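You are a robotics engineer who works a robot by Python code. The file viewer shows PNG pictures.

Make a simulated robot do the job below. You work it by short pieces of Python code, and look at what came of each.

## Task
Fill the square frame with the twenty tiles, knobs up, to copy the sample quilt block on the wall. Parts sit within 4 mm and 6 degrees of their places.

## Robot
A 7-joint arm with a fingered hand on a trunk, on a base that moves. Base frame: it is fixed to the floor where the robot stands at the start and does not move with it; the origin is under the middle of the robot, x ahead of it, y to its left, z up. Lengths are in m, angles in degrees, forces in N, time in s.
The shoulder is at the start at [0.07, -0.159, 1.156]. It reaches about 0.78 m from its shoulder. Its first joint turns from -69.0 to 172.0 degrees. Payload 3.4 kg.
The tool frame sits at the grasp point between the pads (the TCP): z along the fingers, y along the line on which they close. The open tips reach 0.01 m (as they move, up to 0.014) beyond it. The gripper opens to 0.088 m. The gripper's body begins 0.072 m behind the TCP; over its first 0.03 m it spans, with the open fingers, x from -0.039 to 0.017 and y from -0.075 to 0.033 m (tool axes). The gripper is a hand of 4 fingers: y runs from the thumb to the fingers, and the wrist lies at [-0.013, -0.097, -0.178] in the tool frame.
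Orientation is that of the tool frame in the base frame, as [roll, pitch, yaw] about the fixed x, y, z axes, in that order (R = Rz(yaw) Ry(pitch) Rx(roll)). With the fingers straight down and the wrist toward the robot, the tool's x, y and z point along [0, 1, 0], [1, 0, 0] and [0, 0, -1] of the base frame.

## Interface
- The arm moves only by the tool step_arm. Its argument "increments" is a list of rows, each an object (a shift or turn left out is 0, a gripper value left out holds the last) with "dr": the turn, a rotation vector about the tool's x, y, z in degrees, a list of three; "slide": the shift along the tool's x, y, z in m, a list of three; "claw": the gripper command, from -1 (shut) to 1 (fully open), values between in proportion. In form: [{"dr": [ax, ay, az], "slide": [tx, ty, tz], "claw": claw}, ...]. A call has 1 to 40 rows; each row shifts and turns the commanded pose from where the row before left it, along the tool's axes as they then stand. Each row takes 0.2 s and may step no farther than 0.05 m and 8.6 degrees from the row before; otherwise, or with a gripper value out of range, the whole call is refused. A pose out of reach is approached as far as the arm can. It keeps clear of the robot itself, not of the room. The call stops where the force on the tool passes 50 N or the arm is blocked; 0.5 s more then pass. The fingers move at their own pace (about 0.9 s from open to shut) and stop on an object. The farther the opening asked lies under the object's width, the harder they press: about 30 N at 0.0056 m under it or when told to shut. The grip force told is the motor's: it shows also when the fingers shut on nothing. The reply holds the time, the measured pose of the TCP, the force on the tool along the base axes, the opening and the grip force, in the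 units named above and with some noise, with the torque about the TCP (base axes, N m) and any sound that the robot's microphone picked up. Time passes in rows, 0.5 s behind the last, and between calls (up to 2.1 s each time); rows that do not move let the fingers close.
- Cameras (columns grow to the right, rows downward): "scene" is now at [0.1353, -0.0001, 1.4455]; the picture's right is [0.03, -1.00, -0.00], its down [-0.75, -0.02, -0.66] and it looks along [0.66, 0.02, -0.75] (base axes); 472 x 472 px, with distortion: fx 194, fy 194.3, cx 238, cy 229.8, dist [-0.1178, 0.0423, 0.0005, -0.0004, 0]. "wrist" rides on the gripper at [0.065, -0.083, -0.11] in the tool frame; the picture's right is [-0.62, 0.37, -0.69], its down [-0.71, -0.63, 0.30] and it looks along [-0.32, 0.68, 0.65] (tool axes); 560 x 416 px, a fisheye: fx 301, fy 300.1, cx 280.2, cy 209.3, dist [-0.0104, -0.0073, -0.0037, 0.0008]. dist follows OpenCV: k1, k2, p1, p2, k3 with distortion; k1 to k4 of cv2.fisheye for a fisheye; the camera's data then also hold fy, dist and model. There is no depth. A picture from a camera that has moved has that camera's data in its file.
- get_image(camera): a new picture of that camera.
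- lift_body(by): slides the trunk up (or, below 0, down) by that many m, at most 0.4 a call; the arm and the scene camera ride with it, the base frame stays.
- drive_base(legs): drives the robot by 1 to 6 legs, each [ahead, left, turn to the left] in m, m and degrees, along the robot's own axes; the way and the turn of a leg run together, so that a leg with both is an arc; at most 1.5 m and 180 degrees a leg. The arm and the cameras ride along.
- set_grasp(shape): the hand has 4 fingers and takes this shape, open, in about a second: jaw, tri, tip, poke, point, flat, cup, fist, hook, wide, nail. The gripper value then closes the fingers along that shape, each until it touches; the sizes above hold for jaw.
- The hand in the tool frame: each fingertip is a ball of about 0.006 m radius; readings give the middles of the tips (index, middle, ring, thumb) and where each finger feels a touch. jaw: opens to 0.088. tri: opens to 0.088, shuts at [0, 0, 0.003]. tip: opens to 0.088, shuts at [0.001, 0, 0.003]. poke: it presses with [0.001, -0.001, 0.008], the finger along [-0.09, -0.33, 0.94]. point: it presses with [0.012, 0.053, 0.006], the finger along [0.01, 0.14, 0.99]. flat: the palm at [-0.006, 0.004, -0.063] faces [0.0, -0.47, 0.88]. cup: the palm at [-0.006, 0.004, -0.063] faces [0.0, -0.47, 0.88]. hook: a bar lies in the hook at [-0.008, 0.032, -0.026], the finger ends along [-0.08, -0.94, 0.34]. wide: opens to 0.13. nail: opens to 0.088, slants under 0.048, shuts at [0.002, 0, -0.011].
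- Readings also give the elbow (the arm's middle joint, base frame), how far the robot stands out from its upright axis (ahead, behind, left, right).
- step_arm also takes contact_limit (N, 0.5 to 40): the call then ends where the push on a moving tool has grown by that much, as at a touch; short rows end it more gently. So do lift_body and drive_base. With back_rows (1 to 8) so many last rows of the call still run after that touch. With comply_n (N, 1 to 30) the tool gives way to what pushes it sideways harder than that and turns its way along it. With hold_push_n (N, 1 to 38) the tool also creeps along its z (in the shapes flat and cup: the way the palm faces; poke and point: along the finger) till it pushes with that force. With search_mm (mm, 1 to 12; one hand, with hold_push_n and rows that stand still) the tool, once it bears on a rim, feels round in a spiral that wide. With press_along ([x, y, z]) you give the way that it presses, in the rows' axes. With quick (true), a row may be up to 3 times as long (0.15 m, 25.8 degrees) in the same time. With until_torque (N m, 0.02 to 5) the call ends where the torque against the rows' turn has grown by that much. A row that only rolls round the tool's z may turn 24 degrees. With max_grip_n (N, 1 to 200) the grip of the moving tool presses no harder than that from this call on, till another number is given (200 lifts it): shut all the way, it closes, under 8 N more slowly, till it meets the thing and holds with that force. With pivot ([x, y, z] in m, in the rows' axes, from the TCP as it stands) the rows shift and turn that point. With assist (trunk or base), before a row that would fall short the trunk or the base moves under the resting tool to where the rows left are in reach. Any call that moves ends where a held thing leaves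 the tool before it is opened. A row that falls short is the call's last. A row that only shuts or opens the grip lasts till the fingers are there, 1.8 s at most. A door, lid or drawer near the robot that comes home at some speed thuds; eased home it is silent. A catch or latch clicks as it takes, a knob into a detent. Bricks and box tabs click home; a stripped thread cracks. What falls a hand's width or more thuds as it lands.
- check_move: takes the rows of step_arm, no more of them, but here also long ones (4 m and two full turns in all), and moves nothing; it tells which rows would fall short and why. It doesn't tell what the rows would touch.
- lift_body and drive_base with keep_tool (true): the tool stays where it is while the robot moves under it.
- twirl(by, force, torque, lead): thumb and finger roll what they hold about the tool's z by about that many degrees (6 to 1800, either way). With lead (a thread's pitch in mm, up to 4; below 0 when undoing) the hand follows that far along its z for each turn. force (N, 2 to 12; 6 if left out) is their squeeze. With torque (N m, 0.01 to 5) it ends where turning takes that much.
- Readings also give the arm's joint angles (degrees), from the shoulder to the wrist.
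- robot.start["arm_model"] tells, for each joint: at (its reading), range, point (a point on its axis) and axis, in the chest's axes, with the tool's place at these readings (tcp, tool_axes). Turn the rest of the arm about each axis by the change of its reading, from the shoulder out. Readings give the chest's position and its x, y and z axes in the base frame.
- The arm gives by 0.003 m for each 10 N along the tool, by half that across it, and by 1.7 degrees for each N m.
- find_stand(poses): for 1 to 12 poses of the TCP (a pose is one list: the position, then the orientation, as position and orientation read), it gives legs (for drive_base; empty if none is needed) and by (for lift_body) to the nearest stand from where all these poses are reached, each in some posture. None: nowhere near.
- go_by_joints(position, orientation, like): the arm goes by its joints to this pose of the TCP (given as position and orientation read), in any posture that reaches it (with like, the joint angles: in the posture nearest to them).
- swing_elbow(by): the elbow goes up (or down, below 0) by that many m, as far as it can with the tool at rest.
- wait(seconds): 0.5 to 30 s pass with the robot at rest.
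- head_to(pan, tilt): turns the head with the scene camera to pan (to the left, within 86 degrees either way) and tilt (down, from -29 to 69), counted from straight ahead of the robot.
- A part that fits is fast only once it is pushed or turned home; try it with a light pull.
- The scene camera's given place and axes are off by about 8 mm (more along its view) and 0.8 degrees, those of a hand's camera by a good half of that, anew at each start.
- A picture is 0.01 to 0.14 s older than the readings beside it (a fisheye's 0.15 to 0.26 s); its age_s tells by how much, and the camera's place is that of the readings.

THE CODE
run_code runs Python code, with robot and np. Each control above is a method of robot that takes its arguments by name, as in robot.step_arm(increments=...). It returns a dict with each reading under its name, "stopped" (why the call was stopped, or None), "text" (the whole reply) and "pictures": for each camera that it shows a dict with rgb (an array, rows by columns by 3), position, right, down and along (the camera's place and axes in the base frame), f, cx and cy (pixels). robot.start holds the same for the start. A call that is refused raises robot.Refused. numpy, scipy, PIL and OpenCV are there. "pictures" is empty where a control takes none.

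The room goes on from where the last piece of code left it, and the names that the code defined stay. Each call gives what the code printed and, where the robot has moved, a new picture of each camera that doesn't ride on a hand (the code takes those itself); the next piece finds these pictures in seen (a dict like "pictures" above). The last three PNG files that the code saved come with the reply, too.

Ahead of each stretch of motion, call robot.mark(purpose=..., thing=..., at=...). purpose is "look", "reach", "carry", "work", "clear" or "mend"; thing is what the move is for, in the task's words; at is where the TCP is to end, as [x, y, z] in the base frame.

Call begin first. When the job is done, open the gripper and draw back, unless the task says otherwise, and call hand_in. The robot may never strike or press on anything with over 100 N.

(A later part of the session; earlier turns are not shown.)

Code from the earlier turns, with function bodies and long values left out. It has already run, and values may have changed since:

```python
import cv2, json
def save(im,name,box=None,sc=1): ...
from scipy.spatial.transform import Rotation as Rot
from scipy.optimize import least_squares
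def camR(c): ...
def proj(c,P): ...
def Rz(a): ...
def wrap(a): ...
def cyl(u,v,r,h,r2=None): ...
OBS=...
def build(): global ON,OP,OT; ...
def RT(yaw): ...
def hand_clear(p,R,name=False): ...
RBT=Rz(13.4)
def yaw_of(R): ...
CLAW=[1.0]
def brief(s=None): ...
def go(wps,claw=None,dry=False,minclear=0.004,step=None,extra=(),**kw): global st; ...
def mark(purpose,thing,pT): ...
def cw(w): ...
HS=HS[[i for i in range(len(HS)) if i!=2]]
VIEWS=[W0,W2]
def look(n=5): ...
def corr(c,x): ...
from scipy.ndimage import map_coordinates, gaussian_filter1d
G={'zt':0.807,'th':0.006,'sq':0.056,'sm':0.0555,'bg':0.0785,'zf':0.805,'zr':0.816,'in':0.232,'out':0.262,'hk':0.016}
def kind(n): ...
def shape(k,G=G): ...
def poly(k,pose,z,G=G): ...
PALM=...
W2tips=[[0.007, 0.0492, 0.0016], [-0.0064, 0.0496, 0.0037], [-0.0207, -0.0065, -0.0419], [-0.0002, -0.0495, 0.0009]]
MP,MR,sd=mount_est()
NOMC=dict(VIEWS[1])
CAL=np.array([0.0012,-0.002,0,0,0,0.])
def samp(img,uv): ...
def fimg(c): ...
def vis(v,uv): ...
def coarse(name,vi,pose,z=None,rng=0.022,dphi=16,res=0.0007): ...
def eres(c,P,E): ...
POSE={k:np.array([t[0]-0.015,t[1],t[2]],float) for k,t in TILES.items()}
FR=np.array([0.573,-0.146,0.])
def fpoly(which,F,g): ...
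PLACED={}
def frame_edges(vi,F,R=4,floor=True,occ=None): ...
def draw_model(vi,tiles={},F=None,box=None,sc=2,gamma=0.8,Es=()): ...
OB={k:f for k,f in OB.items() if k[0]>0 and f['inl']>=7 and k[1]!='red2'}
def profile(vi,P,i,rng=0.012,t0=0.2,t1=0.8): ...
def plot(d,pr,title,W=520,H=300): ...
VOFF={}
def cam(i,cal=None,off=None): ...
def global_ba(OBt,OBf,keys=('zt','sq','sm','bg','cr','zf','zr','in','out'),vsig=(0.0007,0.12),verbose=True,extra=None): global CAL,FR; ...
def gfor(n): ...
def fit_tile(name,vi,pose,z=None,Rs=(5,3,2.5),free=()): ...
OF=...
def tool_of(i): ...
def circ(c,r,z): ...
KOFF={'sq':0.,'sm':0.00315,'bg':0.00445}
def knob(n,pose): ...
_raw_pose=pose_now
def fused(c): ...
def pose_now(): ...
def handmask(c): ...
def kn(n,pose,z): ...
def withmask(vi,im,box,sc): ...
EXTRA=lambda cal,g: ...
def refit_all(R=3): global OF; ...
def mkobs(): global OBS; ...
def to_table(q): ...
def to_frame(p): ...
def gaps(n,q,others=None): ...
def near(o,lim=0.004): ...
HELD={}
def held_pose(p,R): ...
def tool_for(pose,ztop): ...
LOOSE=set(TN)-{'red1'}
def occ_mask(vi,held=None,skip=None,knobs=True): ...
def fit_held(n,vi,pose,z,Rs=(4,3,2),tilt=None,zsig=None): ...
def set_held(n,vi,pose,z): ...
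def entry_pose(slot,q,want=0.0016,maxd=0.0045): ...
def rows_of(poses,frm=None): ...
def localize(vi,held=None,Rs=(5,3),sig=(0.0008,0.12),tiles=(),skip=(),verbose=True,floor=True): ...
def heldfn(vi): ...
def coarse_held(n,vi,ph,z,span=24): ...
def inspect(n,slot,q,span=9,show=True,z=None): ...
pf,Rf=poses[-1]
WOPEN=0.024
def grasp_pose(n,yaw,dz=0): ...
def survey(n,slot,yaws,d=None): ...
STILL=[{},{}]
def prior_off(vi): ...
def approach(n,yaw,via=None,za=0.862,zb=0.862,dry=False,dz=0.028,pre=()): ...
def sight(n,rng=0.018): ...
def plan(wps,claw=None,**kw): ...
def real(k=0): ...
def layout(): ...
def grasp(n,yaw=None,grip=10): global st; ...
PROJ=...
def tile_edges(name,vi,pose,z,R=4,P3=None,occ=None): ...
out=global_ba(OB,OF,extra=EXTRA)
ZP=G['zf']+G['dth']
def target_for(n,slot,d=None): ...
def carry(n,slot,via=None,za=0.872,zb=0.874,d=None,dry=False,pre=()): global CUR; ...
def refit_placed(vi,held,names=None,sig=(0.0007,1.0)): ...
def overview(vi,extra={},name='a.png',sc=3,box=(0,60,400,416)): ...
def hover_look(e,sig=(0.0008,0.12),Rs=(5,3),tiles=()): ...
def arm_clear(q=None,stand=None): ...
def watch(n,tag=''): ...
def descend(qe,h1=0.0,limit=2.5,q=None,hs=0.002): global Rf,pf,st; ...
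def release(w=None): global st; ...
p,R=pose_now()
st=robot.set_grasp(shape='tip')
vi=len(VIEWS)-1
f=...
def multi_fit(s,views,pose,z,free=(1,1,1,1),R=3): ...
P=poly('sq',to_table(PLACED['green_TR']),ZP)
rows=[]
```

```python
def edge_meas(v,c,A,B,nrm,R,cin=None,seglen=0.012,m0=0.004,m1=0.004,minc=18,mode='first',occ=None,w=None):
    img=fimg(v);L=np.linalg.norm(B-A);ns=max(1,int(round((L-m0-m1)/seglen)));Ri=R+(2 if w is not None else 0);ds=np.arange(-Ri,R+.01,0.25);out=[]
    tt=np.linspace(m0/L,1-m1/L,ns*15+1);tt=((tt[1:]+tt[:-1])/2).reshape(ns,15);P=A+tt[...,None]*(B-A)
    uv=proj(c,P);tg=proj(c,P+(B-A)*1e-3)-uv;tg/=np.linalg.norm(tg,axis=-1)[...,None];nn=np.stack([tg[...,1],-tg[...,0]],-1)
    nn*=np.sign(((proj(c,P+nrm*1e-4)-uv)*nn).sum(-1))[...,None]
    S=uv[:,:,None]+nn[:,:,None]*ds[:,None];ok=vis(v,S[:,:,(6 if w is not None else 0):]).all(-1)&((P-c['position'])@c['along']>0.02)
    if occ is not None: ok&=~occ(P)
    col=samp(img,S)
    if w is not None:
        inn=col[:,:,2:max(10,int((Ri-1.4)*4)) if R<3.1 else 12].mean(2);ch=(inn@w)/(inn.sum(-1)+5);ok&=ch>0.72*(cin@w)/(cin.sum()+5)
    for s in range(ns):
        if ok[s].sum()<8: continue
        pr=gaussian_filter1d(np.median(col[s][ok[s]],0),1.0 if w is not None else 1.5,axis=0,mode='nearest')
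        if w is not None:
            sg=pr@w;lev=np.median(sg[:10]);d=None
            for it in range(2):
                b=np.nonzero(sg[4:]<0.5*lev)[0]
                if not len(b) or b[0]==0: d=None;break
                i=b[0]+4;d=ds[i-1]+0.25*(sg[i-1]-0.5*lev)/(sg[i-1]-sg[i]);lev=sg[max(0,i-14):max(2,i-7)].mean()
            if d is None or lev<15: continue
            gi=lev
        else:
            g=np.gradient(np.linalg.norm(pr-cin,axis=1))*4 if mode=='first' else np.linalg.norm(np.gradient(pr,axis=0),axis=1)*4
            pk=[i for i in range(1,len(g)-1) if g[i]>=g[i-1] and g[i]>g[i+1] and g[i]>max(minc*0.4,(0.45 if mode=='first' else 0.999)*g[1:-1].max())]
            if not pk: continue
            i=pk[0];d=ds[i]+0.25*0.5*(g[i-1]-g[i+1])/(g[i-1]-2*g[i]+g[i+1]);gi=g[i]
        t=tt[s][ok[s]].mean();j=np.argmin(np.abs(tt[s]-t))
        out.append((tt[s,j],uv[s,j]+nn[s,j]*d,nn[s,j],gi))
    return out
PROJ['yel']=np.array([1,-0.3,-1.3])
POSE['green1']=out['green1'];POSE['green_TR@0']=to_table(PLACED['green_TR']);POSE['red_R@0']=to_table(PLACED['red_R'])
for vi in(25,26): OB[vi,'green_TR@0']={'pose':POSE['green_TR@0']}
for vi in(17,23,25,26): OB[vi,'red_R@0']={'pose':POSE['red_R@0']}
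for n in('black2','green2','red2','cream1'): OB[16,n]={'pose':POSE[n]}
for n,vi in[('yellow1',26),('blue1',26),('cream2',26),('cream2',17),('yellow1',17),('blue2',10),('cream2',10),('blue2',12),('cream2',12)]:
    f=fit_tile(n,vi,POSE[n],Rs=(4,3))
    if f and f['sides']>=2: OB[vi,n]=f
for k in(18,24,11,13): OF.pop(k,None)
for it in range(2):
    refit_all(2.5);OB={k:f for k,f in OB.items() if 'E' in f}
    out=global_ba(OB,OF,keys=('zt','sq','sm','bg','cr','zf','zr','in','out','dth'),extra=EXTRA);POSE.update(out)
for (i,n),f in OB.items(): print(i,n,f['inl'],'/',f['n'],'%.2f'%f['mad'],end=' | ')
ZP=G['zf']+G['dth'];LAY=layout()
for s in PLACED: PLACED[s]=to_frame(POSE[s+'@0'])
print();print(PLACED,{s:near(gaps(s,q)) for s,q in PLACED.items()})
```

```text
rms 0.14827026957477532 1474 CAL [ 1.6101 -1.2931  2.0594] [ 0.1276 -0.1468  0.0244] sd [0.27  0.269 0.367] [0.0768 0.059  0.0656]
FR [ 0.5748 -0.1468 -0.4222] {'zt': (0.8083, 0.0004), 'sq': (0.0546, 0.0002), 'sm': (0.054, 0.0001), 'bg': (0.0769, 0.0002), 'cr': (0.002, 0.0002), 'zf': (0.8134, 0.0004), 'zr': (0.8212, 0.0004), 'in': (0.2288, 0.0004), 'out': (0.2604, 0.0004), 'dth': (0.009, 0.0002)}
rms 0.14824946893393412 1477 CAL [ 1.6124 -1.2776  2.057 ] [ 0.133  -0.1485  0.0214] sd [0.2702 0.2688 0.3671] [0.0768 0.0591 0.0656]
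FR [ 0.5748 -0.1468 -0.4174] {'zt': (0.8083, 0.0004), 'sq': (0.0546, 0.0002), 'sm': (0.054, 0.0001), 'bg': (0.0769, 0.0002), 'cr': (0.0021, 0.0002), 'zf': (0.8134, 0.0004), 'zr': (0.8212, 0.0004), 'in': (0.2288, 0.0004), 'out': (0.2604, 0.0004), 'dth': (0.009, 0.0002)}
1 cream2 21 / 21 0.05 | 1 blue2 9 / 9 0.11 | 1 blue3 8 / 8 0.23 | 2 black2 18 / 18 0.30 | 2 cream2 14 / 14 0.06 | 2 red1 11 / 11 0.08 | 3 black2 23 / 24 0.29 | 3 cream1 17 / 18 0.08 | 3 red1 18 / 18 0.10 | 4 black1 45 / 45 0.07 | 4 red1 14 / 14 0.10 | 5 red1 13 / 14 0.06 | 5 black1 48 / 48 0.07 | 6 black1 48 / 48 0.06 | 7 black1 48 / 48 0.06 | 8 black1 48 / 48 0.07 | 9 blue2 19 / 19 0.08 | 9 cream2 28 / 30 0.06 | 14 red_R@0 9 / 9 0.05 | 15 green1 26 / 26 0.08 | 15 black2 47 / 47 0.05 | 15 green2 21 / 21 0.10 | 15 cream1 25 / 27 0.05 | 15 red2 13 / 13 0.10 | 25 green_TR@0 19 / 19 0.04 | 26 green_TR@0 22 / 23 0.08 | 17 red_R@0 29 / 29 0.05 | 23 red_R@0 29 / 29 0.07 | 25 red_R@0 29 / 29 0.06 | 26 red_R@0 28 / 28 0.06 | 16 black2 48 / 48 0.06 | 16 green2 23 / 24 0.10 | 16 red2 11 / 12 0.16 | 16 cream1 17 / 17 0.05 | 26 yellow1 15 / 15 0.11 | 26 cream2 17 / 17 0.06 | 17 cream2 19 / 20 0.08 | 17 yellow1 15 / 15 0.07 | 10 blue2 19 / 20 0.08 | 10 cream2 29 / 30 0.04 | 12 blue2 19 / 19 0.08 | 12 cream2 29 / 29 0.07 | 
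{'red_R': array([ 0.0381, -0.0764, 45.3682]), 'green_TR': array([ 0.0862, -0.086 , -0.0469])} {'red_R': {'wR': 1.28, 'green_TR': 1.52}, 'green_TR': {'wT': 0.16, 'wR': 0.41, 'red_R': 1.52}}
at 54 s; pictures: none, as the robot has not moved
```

```python
KT=np.array([0.0003,0.0,0]);TK=0.009
HS=np.array([h for h in HS if not(h[0]<-0.005 and h[1]>0.03 and h[2]>-0.03)]+[(-0.012,0.0,-0.04,0.014),(-0.024,0.0,-0.047,0.012)])
mkobs();OBS['teal']=cyl(0.786,-0.088,0.028,0.087,0.014);build()
approach('green2',35,via=[(0.725,0.015,0.875)],za=0.868,zb=0.866,dry=True)
h=grasp_pose('green2',35,0.028);w=[(np.array([0.725,0.015,0.875]),RT(28)),(h[0]+[0,0,0.015],h[1]),h]
go(w,dry=True)
mark('reach','green tile',grasp_pose('green2',35)[0]);go(w,claw=cw(WOPEN),extra=STILL,rad=0.06);print(st['fingertips'],arm_clear())
f=sight('green2')
```

```text
([26, 29, 33, 41, 42, 42, 43, 44, 45, 58, 62, 59, 68, 67, 56], np.float64(26.2))
rows 14 clear (np.float64(0.023), np.str_('teal'), 9) short None
rows 14 clear (np.float64(0.023), np.str_('teal'), 9) short None
t 58.3 p [0.8775 0.0309 0.8518] yaw 35.00 z [-0.    -0.002 -1.   ] F [-0.6, 0.4, -1.0] w 0.0237 g 0.1 q [107.0, 21.6, 27.2, 70.1, -12.3, -14.8, -43.1]  
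    {'mean force': [-0.15, -0.03, -0.1], "joints allow a turn about the tool's z of": [50.0, -40.0]}
[[0.0, 0.0183, 0.0033], [-0.0067, -0.003, -0.0386], [-0.0208, -0.006, -0.0465], [-0.0002, -0.0188, 0.0032]] ('elbow', array([ 0.583, -0.098,  1.208]), 'fore 0.101 teal', 'upper 0.317')
seen green2 [0.8792 0.0315 2.3452] moved [-0.9 -1.8 -0.2] score 0.77 15 / 24 3
at 58 s; pictures: scene, a.png
```

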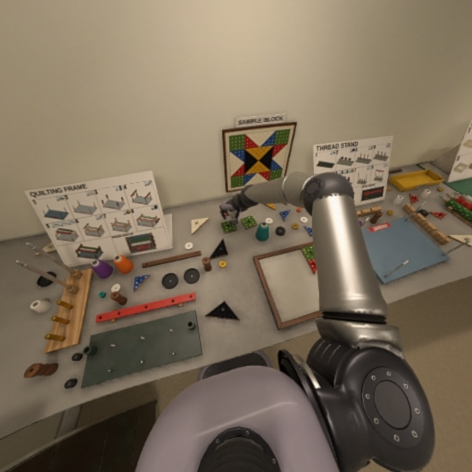

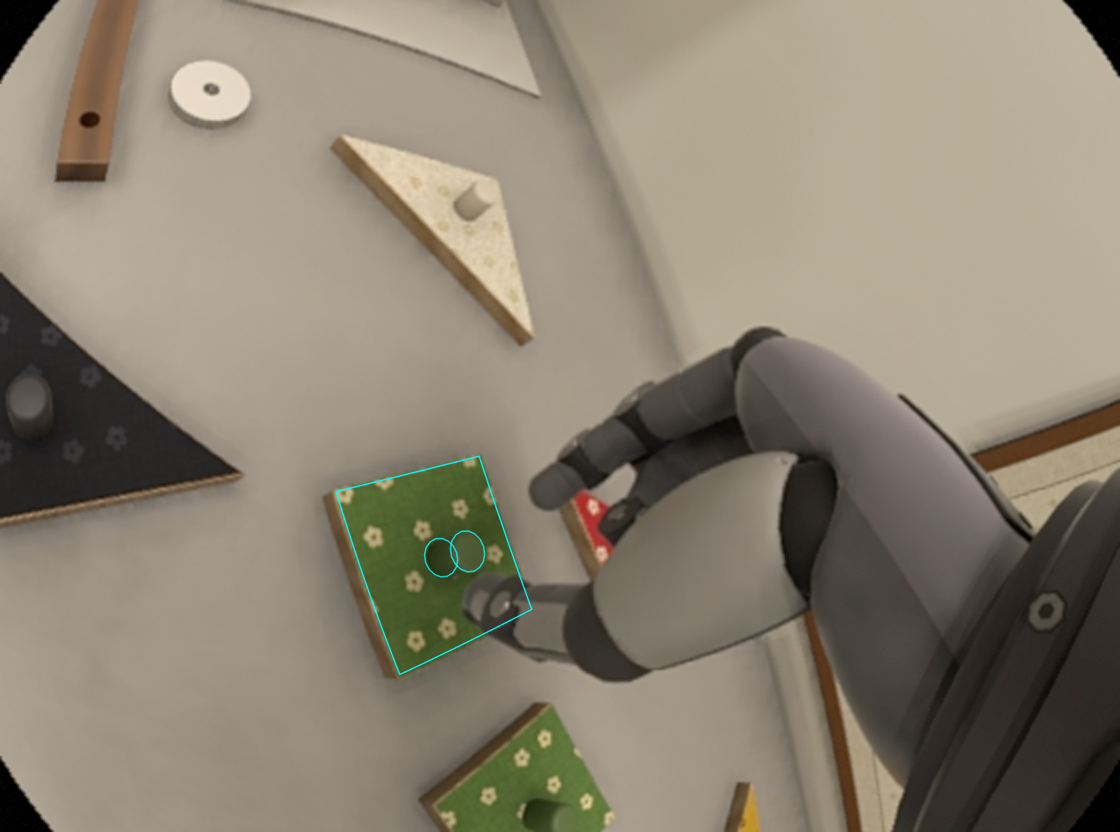

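```python
vi=len(VIEWS)-1;print(tool_of(vi)[0],VOFF[vi])
f=fit_tile('green2',vi,POSE['green2'],Rs=(4,3),free=('s',));print(f['pose'],f['size'],f['inl'],f['n'])
POSE['green2']=out['green2'];localize(vi,None,tiles=('black2','cream1','green2'),Rs=(5,4,3),sig=(0.0015,0.15));print(tool_of(vi)[0],yaw_of(tool_of(vi)[1]))
for n in('green2','black2','cream1','green3'):
    f=fit_tile(n,vi,POSE[n],Rs=(4,3),free=('s',));print(n,f['pose'],(f['pose']-POSE[n])*[1000,1000,1],'%.4f'%f['size'],f['inl'],f['n'])
print(st['text'])
```

```text
[0.878  0.0314 0.8511] [-0.0003 -0.0006  0.0008  0.0002  0.0013 -0.    ]
[0.8796 0.0311 2.2732] 0.05545773883118922 23 24
view 27 off [ 1.3  1.2 -1.2] [0.04 0.   0.07] nF {'floor': 0, 'itop': 0, 'otop': 0} nT 86 mad 0.04
[0.8798 0.0334 0.8491] 35.06623044822983
green2 [0.8801 0.0332 2.3327] [-0.0111 -0.0726 -0.2135] 0.0548 23 24
black2 [   0.7736    0.0932 -133.4792] [-0.0108 -0.0021  0.0474] 0.0769 28 28
cream1 [ 0.9287  0.158  39.395 ] [0.0307 0.0081 0.1019] 0.0788 34 34
green3 [ 0.8816 -0.0569 10.2753] [ 1.4835  1.6904 -8.1869] 0.0536 18 18
t: 58.3
position: [0.8465, 0.2334, 0.8518]
orientation: [-179.9, 0.1, 138.4]
force: [-0.6, 0.4, -1.0]
mean force: [-0.15, -0.03, -0.1]
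moment: [0.01, 0.03, -0.03]
width: 0.0237
gripper_force: 0.1
shape: tip
fingertips: [[0.0, 0.0183, 0.0033], [-0.0067, -0.003, -0.0386], [-0.0208, -0.006, -0.0465], [-0.0002, -0.0188, 0.0032]]
joint angles: [107.0, 21.6, 27.2, 70.1, -12.3, -14.8, -43.1]
elbow: [0.5856, 0.0402, 1.209]
joints allow a turn about the tool's z of: [50.0, -40.0]
trunk travel left (down, up): [-0.778, 0.062]
robot x, y, heading: [0.2091, 0.2066, 13.5]
stands out: [0.673, 0.252, 0.263, 0.321]
chest position: [0.2115, 0.2048, 1.1543]
chest axes: [[0.9731, 0.2304, -0.001], [-0.2304, 0.9731, 0.0011], [0.0012, -0.0008, 1.0]]
head pan, tilt: [-15.1, 51.9]
at 58 s; pictures: none, as the robot has not moved
```

```python
PRED={}
_step=robot.step_arm
def step(rows,**kw):
    """step_arm with dead reckoning of the commanded pose"""
    global st
    p,R=pose_now()
    for r_ in rows:
        p=p+R@np.array(r_.get('slide',[0,0,0.]));R=R@Rot.from_rotvec(r_.get('dr',[0,0,0.]),degrees=True).as_matrix()
    st=robot.step_arm(increments=rows,**kw)
    for r_ in rows:
        if 'claw' in r_: CLAW[0]=r_['claw']
    PRED.clear()
    if not st['stopped']: PRED.update(t=st['t'],p=p,R=R)
    brief();return st
def keep_pred(fn):
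    global st
    p,R=pose_now();st=fn();PRED.update(t=st['t'],p=p,R=R);return st
def pose_now():
    i=len(VIEWS)-1
    if VIEWS[i].get('t')==st['t'] and i in VOFF: return tool_of(i)
    if PRED.get('t')==st['t']: return PRED['p'],PRED['R']
    return _raw_pose()
def prior_off(vi,w=0.8):
    c=VIEWS[vi];p,R=fused(c)
    if PRED.get('t')==c['t']:
        p=p+(PRED['p']-p)*w;R=Rot.from_rotvec(Rot.from_matrix(PRED['R']@R.T).as_rotvec()*0.4).as_matrix()@R
    R1=RBT.T@camR(c)@MR.T;p1=RBT.T@c['position']-R1@MP;m=corr(NOMC,CAL)['position']
    return np.r_[(p+R@m)-(p1+R1@m),Rot.from_matrix(R@R1.T).as_rotvec()]
def go(wps,claw=None,dry=False,minclear=0.004,stepkw=None,extra=(),**kw):
    rows,Pn,Rn=plan(wps,claw,**kw);rows=rows+list(extra)
    cl=min((hand_clear(p,R,True) for p,R in zip(Pn,Rn)),key=lambda a:a[0])
    e=robot.check_move(increments=rows[:40]).get('would fall short')
    if dry or e or cl[0]<minclear or len(rows)>40:
        print('rows',len(rows),'clear',cl,'short',e)
        if dry: return
        raise RuntimeError('not moved')
    return step(rows,**(stepkw or {}))
def localize(vi,held=None,Rs=(5,3),sig=(0.0009,0.12),tiles=(),skip=(),verbose=True,floor=True):
    if np.isscalar(sig[0]): sg=np.array([sig[0]]*3+[np.radians(sig[1])]*3)
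    else: sg=np.r_[sig[0],np.radians(sig[1])]
    x0=VOFF.get(vi,np.zeros(6)).copy();x=x0.copy();VOFF[vi]=x;p0=tool_of(vi)[0]
    for R in Rs:
        hd=None if held is None else held();oc=occ_mask(vi,hd);c=cam(vi)
        def occF(X):
            o=oc(X)
            if X[...,2].mean()<G['zf']+0.001:
                for s,q in PLACED.items(): o=o|(np.linalg.norm(X[...,:2]-to_table(q)[:2],axis=-1)<0.065)
            return o
        EF=frame_edges(vi,FR,R,floor,occF);ET={}
        for s,q in PLACED.items():
            P=poly(kind(s),to_table(q),ZP,gfor(s))
            if s in skip or np.linalg.norm(P.mean(0)-c['position'])>0.27: continue
            E=tile_edges(s,vi,None,None,min(R,3),P,oc)
            if E: ET[s]=(P,E)
        for n in tiles:
            P=poly(kind(n),POSE[n],G['zt'],gfor(n))
            if np.linalg.norm(P.mean(0)-c['position'])>0.33: continue
            E=tile_edges(n,vi,None,None,R,P,oc)
            if E: ET[n]=(P,E)
        def f(y):
            c=cam(vi,None,y);r=[eres(c,fpoly(w,FR,G),E) for w,E in EF.items() if E]+[0.5*eres(c,P,E) for P,E in ET.values()]
            r=np.concatenate(r) if r else np.zeros(0)
            return np.r_[np.sign(r)*0.4*np.sqrt(np.log1p((r/0.4)**2)),(y-x0)/sg*0.4]
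        s=least_squares(f,x,x_scale=0.001);x=s.x;VOFF[vi]=x
    r=s.fun[:-6]
    if verbose: print('view',vi,'vs prior',((tool_of(vi)[0]-p0)*1000).round(1),np.degrees(x[3:]-x0[3:]).round(2),'nF',[len(E) for E in EF.values()],'nT',sum(len(e[1]) for e in ET.values()),'mad %.2f'%(np.median(np.abs(r)) if len(r) else -1))
    return EF,ET
GOOD={'black1','black2','cream1','cream2','blue2','red2','green2'}   # loose tiles whose place is well measured
def newview(n=5):
    look(n);vi=len(VIEWS)-1;VOFF[vi]=prior_off(vi);return vi
def sight(n,rng=0.018,sig=(0.0009,0.12),known=True):
    vi=newview()
    if known: localize(vi,None,tiles=sorted((GOOD&LOOSE)-{n}),Rs=(4,3),sig=sig)
    p,sc=coarse(n,vi,POSE[n],rng=rng);f=fit_tile(n,vi,p,Rs=(4,3,2.5));fs=fit_tile(n,vi,f['pose'],Rs=(3,),free=('s',))
    print('seen',n,f['pose'],'moved',((f['pose']-POSE[n])*[1000,1000,1]).round(1),'score %.2f'%sc,f['inl'],'/',f['n'],f['sides'],'size ratio %.3f'%(fs['size']/gfor(n)[kind(n)]))
    save(draw_model(vi,{'a':poly(kind(n),f['pose'],G['zt'],gfor(n)),**kn(n,f['pose'],G['zt'])},None,None,2,0.7),'a.png')
    f['ok']=f['inl']>=0.7*f['n'] and f['inl']>=10 and f['sides']>=2;POSE[n]=f['pose'];return f
def grasp(n,yaw=None,grip=10,known=True):
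    yaw=yaw_of(pose_now()[1]) if yaw is None else yaw;g=grasp_pose(n,yaw)
    rows,Pn,Rn=plan([g],vmax=0.012,ease=(0.5,0.2));assert robot.check_move(increments=rows).get('would fall short') is None
    assert hand_clear(*g)>0.003,hand_clear(*g,True)
    step(rows+[{},{'claw':-1}],max_grip_n=grip);vi=newview();LOOSE.discard(n)
    if known: localize(vi,lambda:(n,POSE[n],G['zt']),tiles=sorted(GOOD&LOOSE),Rs=(4,3))
    pt,Rt=tool_of(vi);p=coarse_held(n,vi,POSE[n],G['zt'],12);f=fit_held(n,vi,p,G['zt']);set_held(n,vi,f['pose'],G['zt']);ft=fit_held(n,vi,p,G['zt'],tilt=2,zsig=0.001)
    T=[t for t in st.get('touch',[]) if t is not None]
    print('arrive err',((pt-g[0])*1000).round(1),'tile moved',((f['pose']-POSE[n])*[1000,1000,1]).round(1),f['inl'],'/',f['n'],'knob in tool',(Rt.T@(np.r_[knob(n,f['pose']),G['zt']]-pt)*1000).round(1),'tilt',ft['tilt'].round(1),'dz %.1f'%(ft['dz']*1000),'tips',np.array(st['fingertips'])[[0,3]].tolist())
    save(withmask(vi,draw_model(vi,{'a':f['P']},None,(150,140,360,390),4,0.6),(150,140,360,390),4),'b.png');POSE[n]=f['pose']
    return len(T)>=2 and st['gripper_force']>4
POSE['green3']=f['pose']
POSE['green2']=fit_tile('green2',vi,POSE['green2'],Rs=(3,))['pose']
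print(grasp('green2',grip=12))
```

```text
t 61.2 p [0.8809 0.0321 0.8215] yaw 35.00 z [-0.    -0.002 -1.   ] F [0.2, 0.7, -0.3] w 0.007 g 11.7 q [101.5, 21.5, 29.5, 66.2, -12.6, -14.0, -45.1]  
    {'mean force': [0.1, -0.12, 0.17], 'touch': [[0.0015, 0.0065, 0.0026], None, None, [0.0019, -0.0064, 0.0012]], "joints allow a turn about the tool's z of": [50.0, -40.0]}
view 28 vs prior [-0.  -0.3  0.2] [-0.02 -0.01 -0.02] nF [0, 0, 0] nT 62 mad 0.03
arrive err [ 0.1 -0.6  0.4] tile moved [-0.1  1.1  1.1] 16 / 23 knob in tool [ 1.7  0.8 13.2] tilt [0.1 1.8] dz 1.4 tips [[-0.0001, 0.0093, 0.003], [-0.0001, -0.01, 0.0029]]
True
at 61 s; pictures: scene, b.png
```

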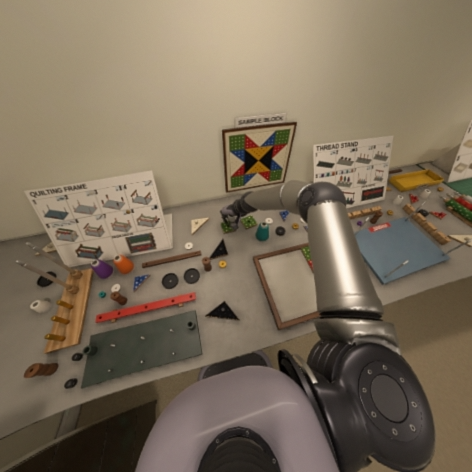

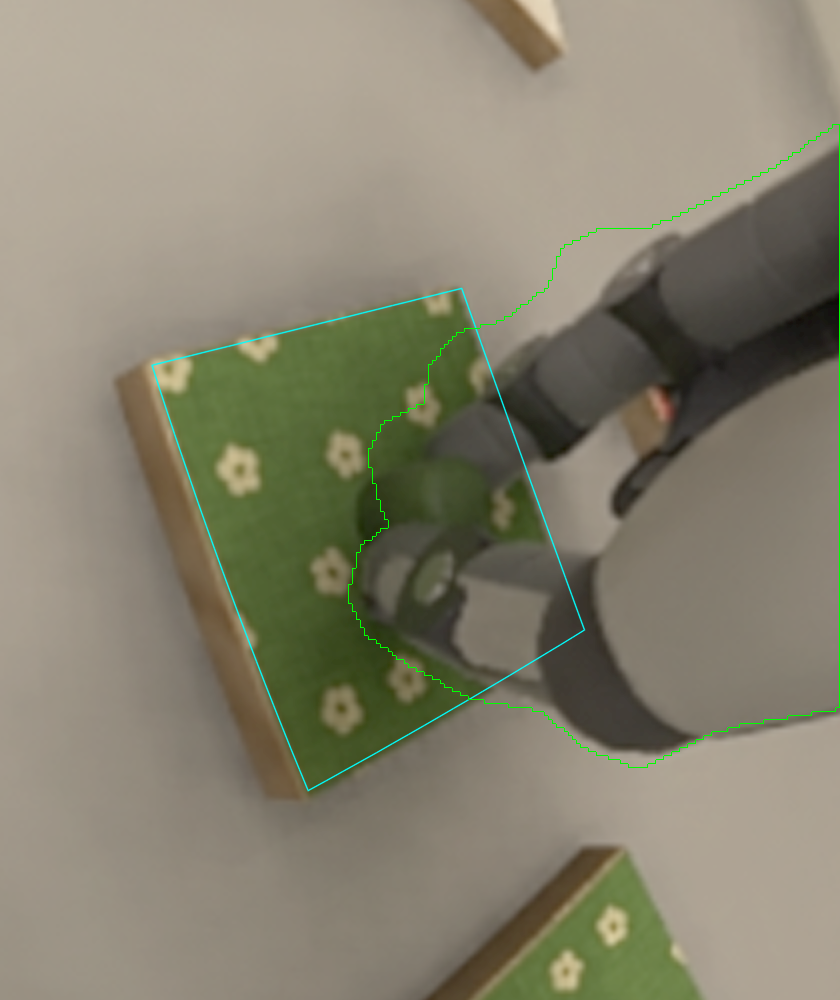

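```python
GRIP=np.array([(256,251),(260,245),(268,241),(274,229),(284,223),(298,216),(302,207),(314,198),(322,196),(345,182),(365,168),(380,162),(400,300),(325,330),(309,331),(295,327),(284,317),(268,313),(252,303),(242,296),(239,286),(242,277),(250,270),(262,268),(262,257)],np.int32)
GAPW=np.array([(283,259),(292,256),(300,250),(304,254),(301,264),(299,274),(284,272),(273,271),(274,264)],np.int32)
_hm2=handmask
def handmask(c):
    if 'mask' in c: return c['mask']
    tips=c.get('tips',W2tips)
    if tips[1][2]>-0.02: return _hm2(c)
    m=np.zeros((416,560),np.uint8)
    if tips[0][1]-tips[3][1]<0.025:
        cv2.fillPoly(m,[GRIP],1);cv2.fillPoly(m,[np.vstack([PALM[:7],[(340,250),(330,320)],PALM[18:]])],1);m=cv2.dilate(m,np.ones((3,3),np.uint8));cv2.fillPoly(m,[GAPW],0)
    else:
        cv2.fillPoly(m,[PALM],1);nc=corr(NOMC,CAL);pi,pt=proj(nc,np.array(tips[0])),proj(nc,np.array(tips[3]))
        def L(a,b,r): cv2.line(m,tuple(int(round(x)) for x in a),tuple(int(round(x)) for x in b),1,int(2*r))
        k1=np.array([322,205]);L(pi,pi+(k1-pi)*0.4+[0,-3],13);L(pi+(k1-pi)*0.4+[0,-3],k1,16);L(k1,(375,188),19);L((309,258),(335,225),14);L((335,225),(375,210),18)
        L(pt+[-1,2],pt+[0,7],16);L(pt+[4,10],(268,313+(pt[1]-298)*0.6),18);L((268,313+(pt[1]-298)*0.6),(295,316+(pt[1]-298)*0.3),22)
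    yy,xx=np.mgrid[:416,:560];m[np.hypot(xx-280,yy-209)>322]=1;m[:2]=1;m[-2:]=1;m[:,:2]=1;m[:,-2:]=1
    c['mask']=m;return m
for i in(26,27,28): VIEWS[i].pop('mask',None)
TRES=0.00025
def tile_frame(n,x,z):
    """x=(u,v,phi,dz,tiltx,tilty) -> origin, rotation; tilts turn about the grip point"""
    g0=np.array([KOFF[kind(n)],0,0.009]);A=Rz(x[2]);M=Rot.from_rotvec([x[4],x[5],0],degrees=True).as_matrix()@A
    return np.array([x[0],x[1],z+x[3]])+A@g0-M@g0,M
def warp_tile(n,vi,o,M):
    k=kind(n);S=shape(k,gfor(n));a=np.arange(-0.058,0.058,TRES) if k=='bg' else np.arange(-0.04,0.04,TRES);X,Y=np.meshgrid(a,a,indexing='ij');c=cam(vi)
    uv=proj(c,o+np.stack([X,Y,0*X],-1)@M.T);im=cv2.remap(fimg(VIEWS[vi]),uv[...,0].astype(np.float32),uv[...,1].astype(np.float32),cv2.INTER_CUBIC)
    m=np.zeros(X.shape,np.uint8);cv2.fillPoly(m,[np.round((S[:,::-1]-a[0])/TRES).astype(np.int32)],1);m=cv2.erode(m,np.ones((9,9),np.uint8))
    km=np.zeros((416,560),np.uint8);K=np.vstack([circ((KOFF[k],0),0.0068,0),circ((KOFF[k],0),0.0068,0.0145)]);cv2.fillConvexPoly(km,cv2.convexHull(np.round(proj(c,o+K@M.T)).astype(np.int32)),1)
    iu=np.round(uv).astype(int);m=(m>0)&vis(VIEWS[vi],uv)&(km[np.clip(iu[...,1],0,415),np.clip(iu[...,0],0,559)]==0)
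    L=np.log(np.maximum(im[...,2] if n.startswith('cream') else im.mean(-1),0)+4);mf=m.astype(np.float32)
    bl=lambda s:cv2.GaussianBlur(L*mf,(0,0),s)/(cv2.GaussianBlur(mf,(0,0),s)+1e-4)
    return np.where(m,bl(1.6)-bl(9),0).astype(np.float32),m,a
TEX={}
def learn_tex(n,vi,pose):
    o,M=tile_frame(n,np.r_[pose,0,0,0],G['zt']);T,m,a=warp_tile(n,vi,o,M);sgn=-1 if n[:3] in('cre','yel') else 1
    E=cv2.GaussianBlur(sgn*T,(0,0),6);ok=cv2.erode(m.astype(np.uint8),np.ones((19,19),np.uint8))>0
    pk=(E==cv2.dilate(E,np.ones((25,25),np.uint8)))&ok&(E>0.35*E[ok].max());TEX[n]=(T,m,a,np.argwhere(pk));return len(TEX[n][3])
def flower_obs(n,vi,x,z):
    if n not in TEX: return np.zeros((0,3)),np.zeros((0,2))
    T,m,a,pk=TEX[n];o,M=tile_frame(n,x,z);I,mi,_=warp_tile(n,vi,o,M);h=17;A=[];B=[]
    for i,j in pk:
        t=T[i-h:i+h+1,j-h:j+h+1];mt=m[i-h:i+h+1,j-h:j+h+1];best=None;d=np.zeros(2);ii,jj=np.mgrid[i-h:i+h+1,j-h:j+h+1]
        if t.shape!=(2*h+1,2*h+1) or not mi[i-9:i+10,j-9:j+10].all(): continue
        gy,gx=np.gradient(t)
        for it in range(8):
            w=cv2.erode((mt&(map_coordinates(mi.astype(np.float32),[ii+d[0],jj+d[1]],order=1)>0.99)).astype(np.uint8),np.ones((3,3),np.uint8))>0
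            s=map_coordinates(I,[ii+d[0],jj+d[1]],order=1);co=np.linalg.lstsq(np.c_[t[w],gy[w],gx[w],np.ones(w.sum())],s[w],rcond=None)[0]
            if co[0]<0.2: break
            d-=np.clip(co[1:3]/co[0],-2,2)
        else:
            if np.corrcoef(t[w],s[w])[0,1]>0.8 and np.abs(d).max()<9:
                A.append([a[i],a[j],0]);B.append(proj(cam(vi),o+M@np.array([a[i]+d[0]*TRES,a[j]+d[1]*TRES,0])))
    return np.array(A).reshape(-1,3),np.array(B).reshape(-1,2)
def fit6(n,vi,pose,z,tilt=3,zsig=0.001,t0=(0,0),Rs=(3.5,2.5,2.5)):
    c=cam(vi);k=kind(n);S=shape(k,gfor(n));S=np.c_[S,np.zeros(len(S))];x=np.r_[pose,0,t0]
    for R in Rs:
        o,M=tile_frame(n,x,z);E=tile_edges(n,vi,None,None,R,o+S@M.T);A,B=flower_obs(n,vi,x,z)
        def f(y):
            o,M=tile_frame(n,y,z);r=np.r_[eres(c,o+S@M.T,E),1.5*(proj(c,o+A@M.T)-B).ravel()]
            return np.r_[np.sign(r)*0.5*np.sqrt(np.log1p((r/0.5)**2)),(y[:2]-pose[:2])*20,y[3]/zsig*0.3,(y[4:]-t0)/tilt*0.3]
        s=least_squares(f,x,x_scale=[.001,.001,1,.001,1,1]);x=s.x
    o,M=tile_frame(n,x,z);r=eres(c,o+S@M.T,E);sd=np.sqrt(np.diag(np.linalg.inv(s.jac.T@s.jac)))*0.3
    return {'x':x,'o':o,'M':M,'P':o+S@M.T,'r':r,'rf':(proj(c,o+A@M.T)-B),'sd':sd*[1000,1000,1,1000,1,1],'inl':int((np.abs(r)<0.7).sum()),'n':len(E),'E':E}
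def s6(f): return 'dz %.1f tilt %s sd %s edges %d/%d flowers %d rms %.2f'%(f['x'][3]*1000,f['x'][4:].round(1),f['sd'][3:].round(1),f['inl'],f['n'],len(f['rf']),np.sqrt(np.mean(f['rf']**2)) if len(f['rf']) else 0)
p27=fit_tile('green2',27,out['green2'],Rs=(3,2.5))['pose'];print(learn_tex('green2',27,p27))
for zs in(0.001,0.004):
    f=fit6('green2',28,POSE['green2'],G['zt'],zsig=zs);print(f['x'],s6(f),f['r'].round(1),f['rf'].round(2).tolist())
print('check on views where it lay flat');
for i in(15,16,27): f_=fit6('green2',i,p27,G['zt'],zsig=0.004);print(i,s6(f_))
T,m,a,pk=TEX['green2'];I,_,_=warp_tile('green2',28,f['o'],f['M']);im=np.clip(128+200*np.hstack([T,I]),0,255).astype(np.uint8)
for i,j in pk: cv2.circle(im,(int(j),int(i)),17,255,1)
save(im,'a.png',None,2)
bx=(150,140,360,390);save(np.hstack([withmask(27,draw_model(27,{},None,bx,4,0.6),bx,4),withmask(28,draw_model(28,{'a':f['P']},None,bx,4,0.6),bx,4)]),'b.png')
```

```text
6
[ 0.879   0.0342  3.5176  0.0013 -0.1747  1.6725] dz 1.3 tilt [-0.2  1.7] sd [0.2 0.3 0.2] edges 24/25 flowers 3 rms 0.06 [-0.1  0.  -0.1 -0.1 -0.  -0.1  0.1  0.1  0.2  0.1 -0.2  0.  -0.1  0.8 -0.  -0.2 -0.2 -0.1  0.  -0.1 -0.1 -0.1 -0.   0.1  0. ] [[0.03, -0.04], [-0.03, 0.14], [-0.04, 0.02]]
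[ 0.879   0.0342  3.5071  0.0013 -0.1778  1.6896] dz 1.3 tilt [-0.2  1.7] sd [0.2 0.3 0.2] edges 24/25 flowers 3 rms 0.07 [-0.1  0.  -0.1 -0.   0.  -0.1  0.1  0.1  0.2  0.1 -0.2  0.  -0.1  0.8 -0.  -0.2 -0.1 -0.   0.  -0.1 -0.1 -0.1 -0.   0.1  0. ] [[0.03, -0.06], [-0.03, 0.16], [-0.03, 0.01]]
check on views where it lay flat
15 dz -0.4 tilt [-0.1  0.1] sd [0.4 0.3 0.2] edges 21/21 flowers 6 rms 0.06
16 dz -0.2 tilt [-0.2  0.1] sd [0.3 0.2 0.2] edges 23/24 flowers 6 rms 0.07
27 dz 0.4 tilt [0.  0.2] sd [0.3 0.4 0.2] edges 23/24 flowers 6 rms 0.06
at 61 s; pictures: a.png, b.png
```

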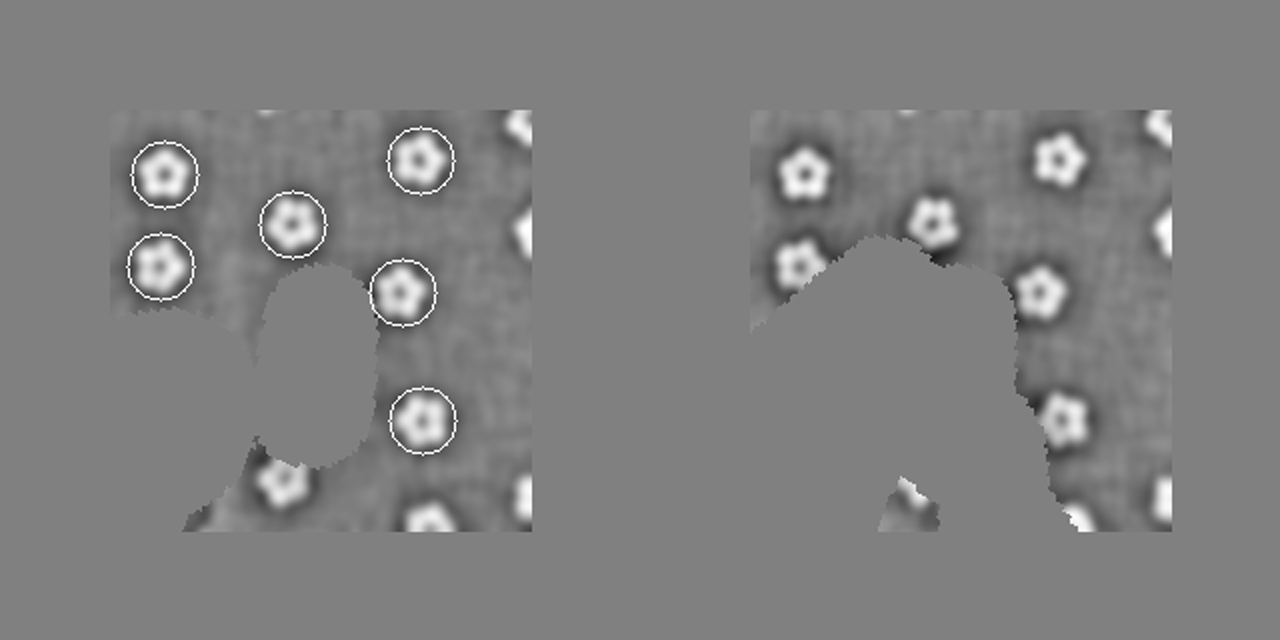

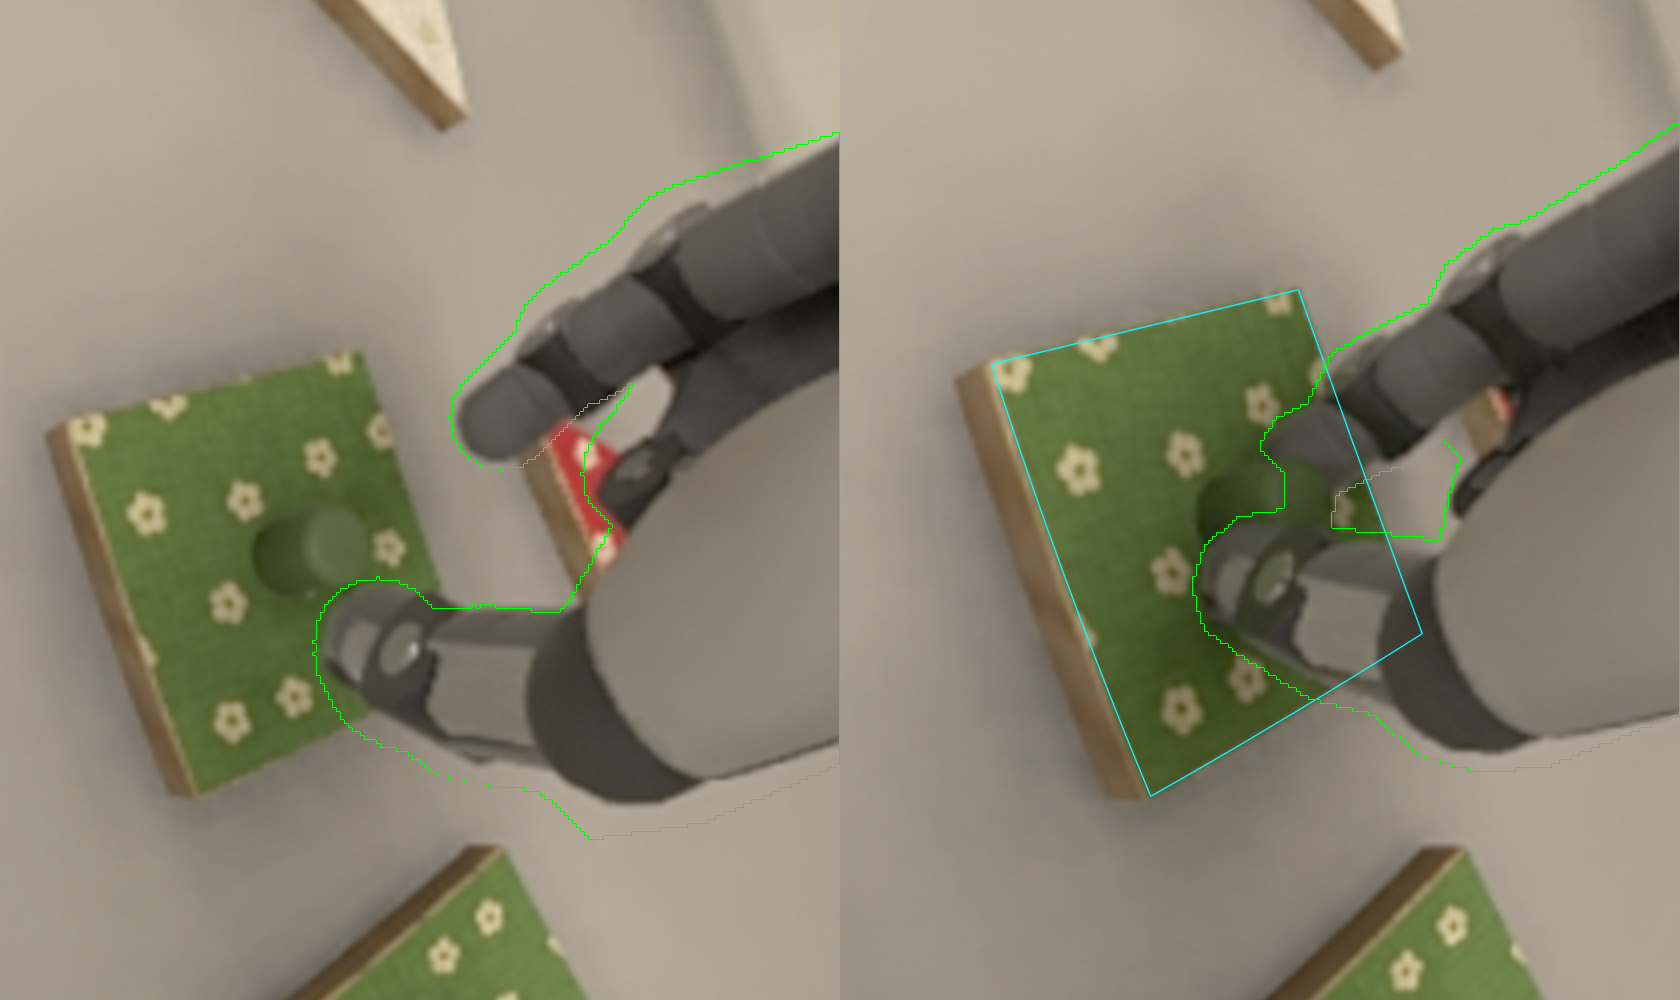

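```python
def held6(vi):
    pt,Rt=tool_of(vi);o=pt+Rt@HELD['c'];M=Rt@HELD['R'];n=M[:,2];t=np.degrees([-n[1],n[0]]);A=Rot.from_rotvec([t[0],t[1],0],degrees=True).as_matrix().T@M
    ph=np.degrees(np.arctan2(A[1,0],A[0,0]));g0=np.array([KOFF[kind(HELD['name'])],0,0.009]);b=o+M@g0-Rz(ph)@g0
    return np.r_[b[:2],ph],b[2],t
def set6(n,vi,f):
    pt,Rt=tool_of(vi);HELD.update(name=n,c=Rt.T@(f['o']-pt),R=Rt.T@f['M'])
def track(n,vi,span=12,zsig=0.0012,tilt=2.5):
    ph,zh,t=held6(vi);p=coarse_held(n,vi,ph,zh,span);f=fit6(n,vi,p,zh,tilt=tilt,zsig=zsig,t0=t);set6(n,vi,f)
    print('in hand: shift',(wrap(f['x'][:3]-ph)*[1000,1000,1]).round(1),'tilt change',(f['x'][4:]-t).round(1),s6(f),'height %.1f'%((f['o'][2]-ZP)*1000));return f
def hover_look(e,sig=(0.0009,0.12),Rs=(5,3),tiles=()):
    n,slot=CUR['n'],CUR['slot'];vi=newview()
    OF[vi],_=localize(vi,heldfn(vi),sig=sig,Rs=Rs,tiles=tiles);f=track(n,vi)
    print('refit',refit_placed(vi,heldfn(vi)()))
    CUR['q']=target_for(n,slot,CUR['d']);CUR['qe']=entry_pose(slot,CUR['q']);print('target',CUR['q'],near(gaps(slot,CUR['q'])),'entry',((CUR['qe']-CUR['q'])*1000).round(1),near(gaps(slot,CUR['qe'])))
    overview(vi,{'*':f['P']});return f
HOV=0.0135
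set6('green2',28,f)
carry('green2','green_BR',via=[(0.735,0.01,0.876)],dry=True)
f=carry('green2','green_BR',via=[(0.735,0.01,0.876)]);print(arm_clear())
```

```text
target [-0.0858 -0.0858  0.    ] {'wB': 0.6, 'wR': 0.6} entry [1. 1. 0.] {'wB': 1.57, 'wR': 1.56}
([26, 25, 34, 44, 48, 49, 38, 35, 34, 34, 42, 61, 52, 41, 52, 36, 24, 11], np.float64(7.0))
rows 17 clear (np.float64(0.052), np.str_('teal'), 9) short None
target [-0.0858 -0.0858  0.    ] {'wB': 0.6, 'wR': 0.6} entry [1. 1. 0.] {'wB': 1.57, 'wR': 1.56}
t 67.0 p [ 0.4896 -0.2347  0.8485] yaw 31.01 z [ 0.026  0.004 -1.   ] F [-0.1, 0.8, 0.1] w 0.0068 g 11.6 q [147.2, 42.8, -60.1, 121.9, -102.7, 50.2, 5.9]  
    {'mean force': [0.02, -0.24, -0.53], 'touch': [[0.0019, 0.0055, 0.0025], None, None, [0.0011, -0.0059, 0.0023]], "joints allow a turn about the tool's z of": [70.0, -240.0]}
view 29 vs prior [ 1.1 -0.9  0.4] [ 0.02  0.07 -0.01] nF [24, 15, 29] nT 0 mad 0.10
in hand: shift [-0.2  0.  -2.1] tilt change [-1.   0.5] dz -0.4 tilt [-0.8  0.6] sd [0.2 0.3 0.2] edges 24/24 flowers 4 rms 0.11 height 13.7
refit {}
target [-0.0858 -0.0858  0.    ] {'wB': 0.6, 'wR': 0.6} entry [1. 1. 0.] {'wB': 1.57, 'wR': 1.56}
('elbow', array([ 0.435, -0.217,  1.307]), 'fore 0.153 rodsR', 'upper 0.388')
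at 67 s; pictures: scene, a.png
```

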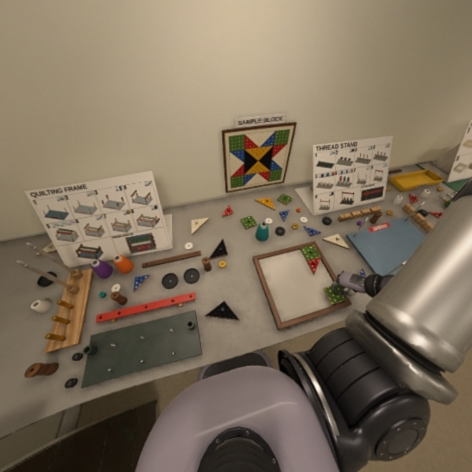

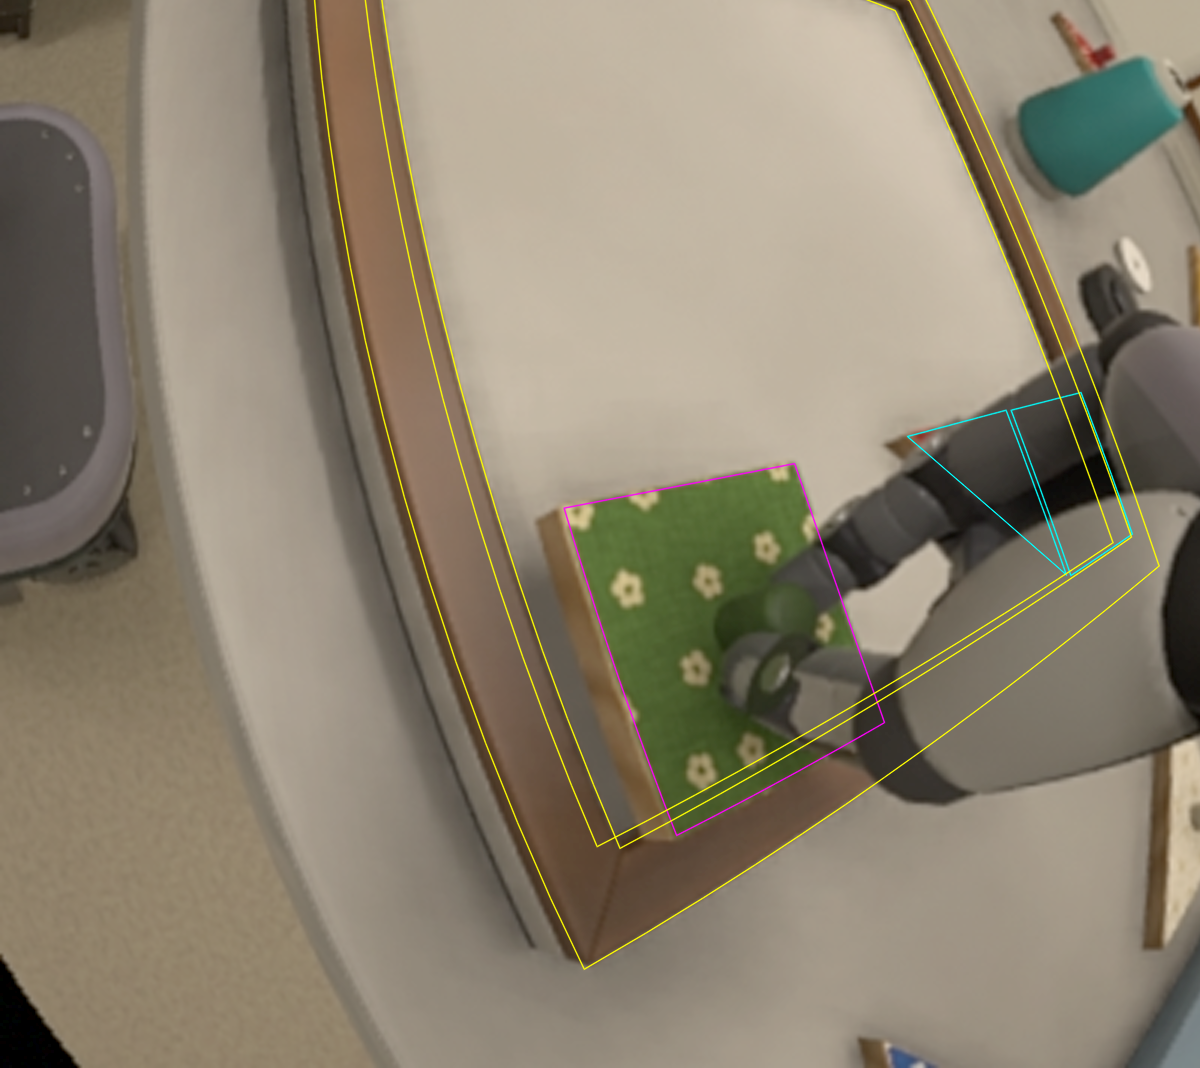

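```python
def descend(qe=None,q=None,h1=-0.0002,limit=3.0,hs=0.002):
    global pf,Rf
    qe=CUR['qe'] if qe is None else qe;q=CUR['q'] if q is None else q
    p0,R0_=pose_now();h=held_pose(p0,R0_)[1]-ZP;Te=to_table(qe)
    seq=[(Te,b) for b in(min(h-0.0007,0.0128),0.0112,0.0095,0.0065,0.0035) if b<h-0.0003]
    if np.linalg.norm(q[:2]-qe[:2])>0.0004:
        T=to_table(q);k=max(2,int(np.ceil(np.linalg.norm(q[:2]-qe[:2])/0.0015)));seq+=[(Te+(T-Te)*(i+1)/k,hs*(1.1-0.3*(i+1)/k)) for i in range(k)]
    else: T=Te;seq+=[(T,0.0014)]
    seq+=[(T,h1)]
    poses=[tool_for(a,ZP+b) for a,b in seq];rows=rows_of(poses)
    e=robot.check_move(increments=rows).get('would fall short');assert e is None,e
    pf,Rf=poses[-1];mark('carry',CUR['n'][:-1]+' tile',pf);step(rows+STILL,contact_limit=limit)
    return inspect()
def inspect():
    n,slot,q=CUR['n'],CUR['slot'],CUR['q'];vi=newview();OF[vi],_=localize(vi,heldfn(vi));f=track(n,vi,span=9);pt,Rt=tool_of(vi)
    hz=(f['P'][:,2]-ZP)*1000;qq=to_frame(np.r_[f['o'][:2],f['x'][2]])
    print('tool err',((pt-pf)*1000).round(1),'corner heights',hz.round(1),'ERR',(wrap(qq-q)*[1000,1000,1]).round(2),near(gaps(slot,qq)))
    bx=(150,140,350,390);save(np.hstack([draw_model(vi,{'*':f['P']},FR,bx,4,0.6),draw_model(vi,{},None,bx,4,0.6)]),'b.png')
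    f['err']=wrap(qq-q);f['hz']=hz;return f
def release(w=None):
    n,slot=CUR['n'],CUR['slot'];w=WOPEN if w is None else w
    mark('clear',n[:-1]+' tile',pose_now()[0]+[0,0,0.035])
    step([{'claw':cw(w)}]);vi=newview();OF[vi],_=localize(vi,heldfn(vi));ph,zh,t=held6(vi)
    p=coarse_held(n,vi,ph,ZP,6);f6=fit6(n,vi,p,ZP,tilt=2,zsig=0.002);f=fit6(n,vi,p,ZP,tilt=0.01,zsig=0.00002);q=to_frame(f['x'][:3])
    print('released ERR',(wrap(q-CUR['q'])*[1000,1000,1]).round(2),f['inl'],'/',f['n'],'flat?',s6(f6),near(gaps(slot,q)),'refit',refit_placed(vi,(n,f['x'][:3],ZP)))
    PLACED[slot]=q;WHO[slot]=n;HELD.clear();overview(vi,box=(60,100,400,416));return f
WHO={'red_R':'red1','green_TR':'green1'}
f=descend()
```

```text
t 69.2 p [ 0.4877 -0.2336  0.8357] yaw 33.02 z [ 0.038  0.012 -0.999] F [-0.3, -0.2, 2.1] w 0.0068 g 11.8 q [145.5, 45.7, -58.7, 119.9, -103.8, 50.3, 4.0]  
    {'mean force': [0.45, 0.04, 0.58], 'touch': [[0.0003, 0.0067, 0.0034], None, None, [0.0007, -0.0064, 0.0018]], "joints allow a turn about the tool's z of": [290.0, -240.0]}
view 30 vs prior [0.8 0.6 0.2] [0.02 0.04 0.04] nF [24, 11, 26] nT 0 mad 0.11
in hand: shift [-0.1 -0.  -0. ] tilt change [0.1 0.4] dz 0.4 tilt [-0.1  0.4] sd [0.2 0.3 0.2] edges 24/24 flowers 4 rms 0.12 height 0.6
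tool err [0.5 0.7 0.3] corner heights [0.3 0.7 0.8 0.4] ERR [ 0.27  0.68 -0.01] {'wB': 0.87, 'wR': 1.27}
at 69 s; pictures: scene, b.png
```

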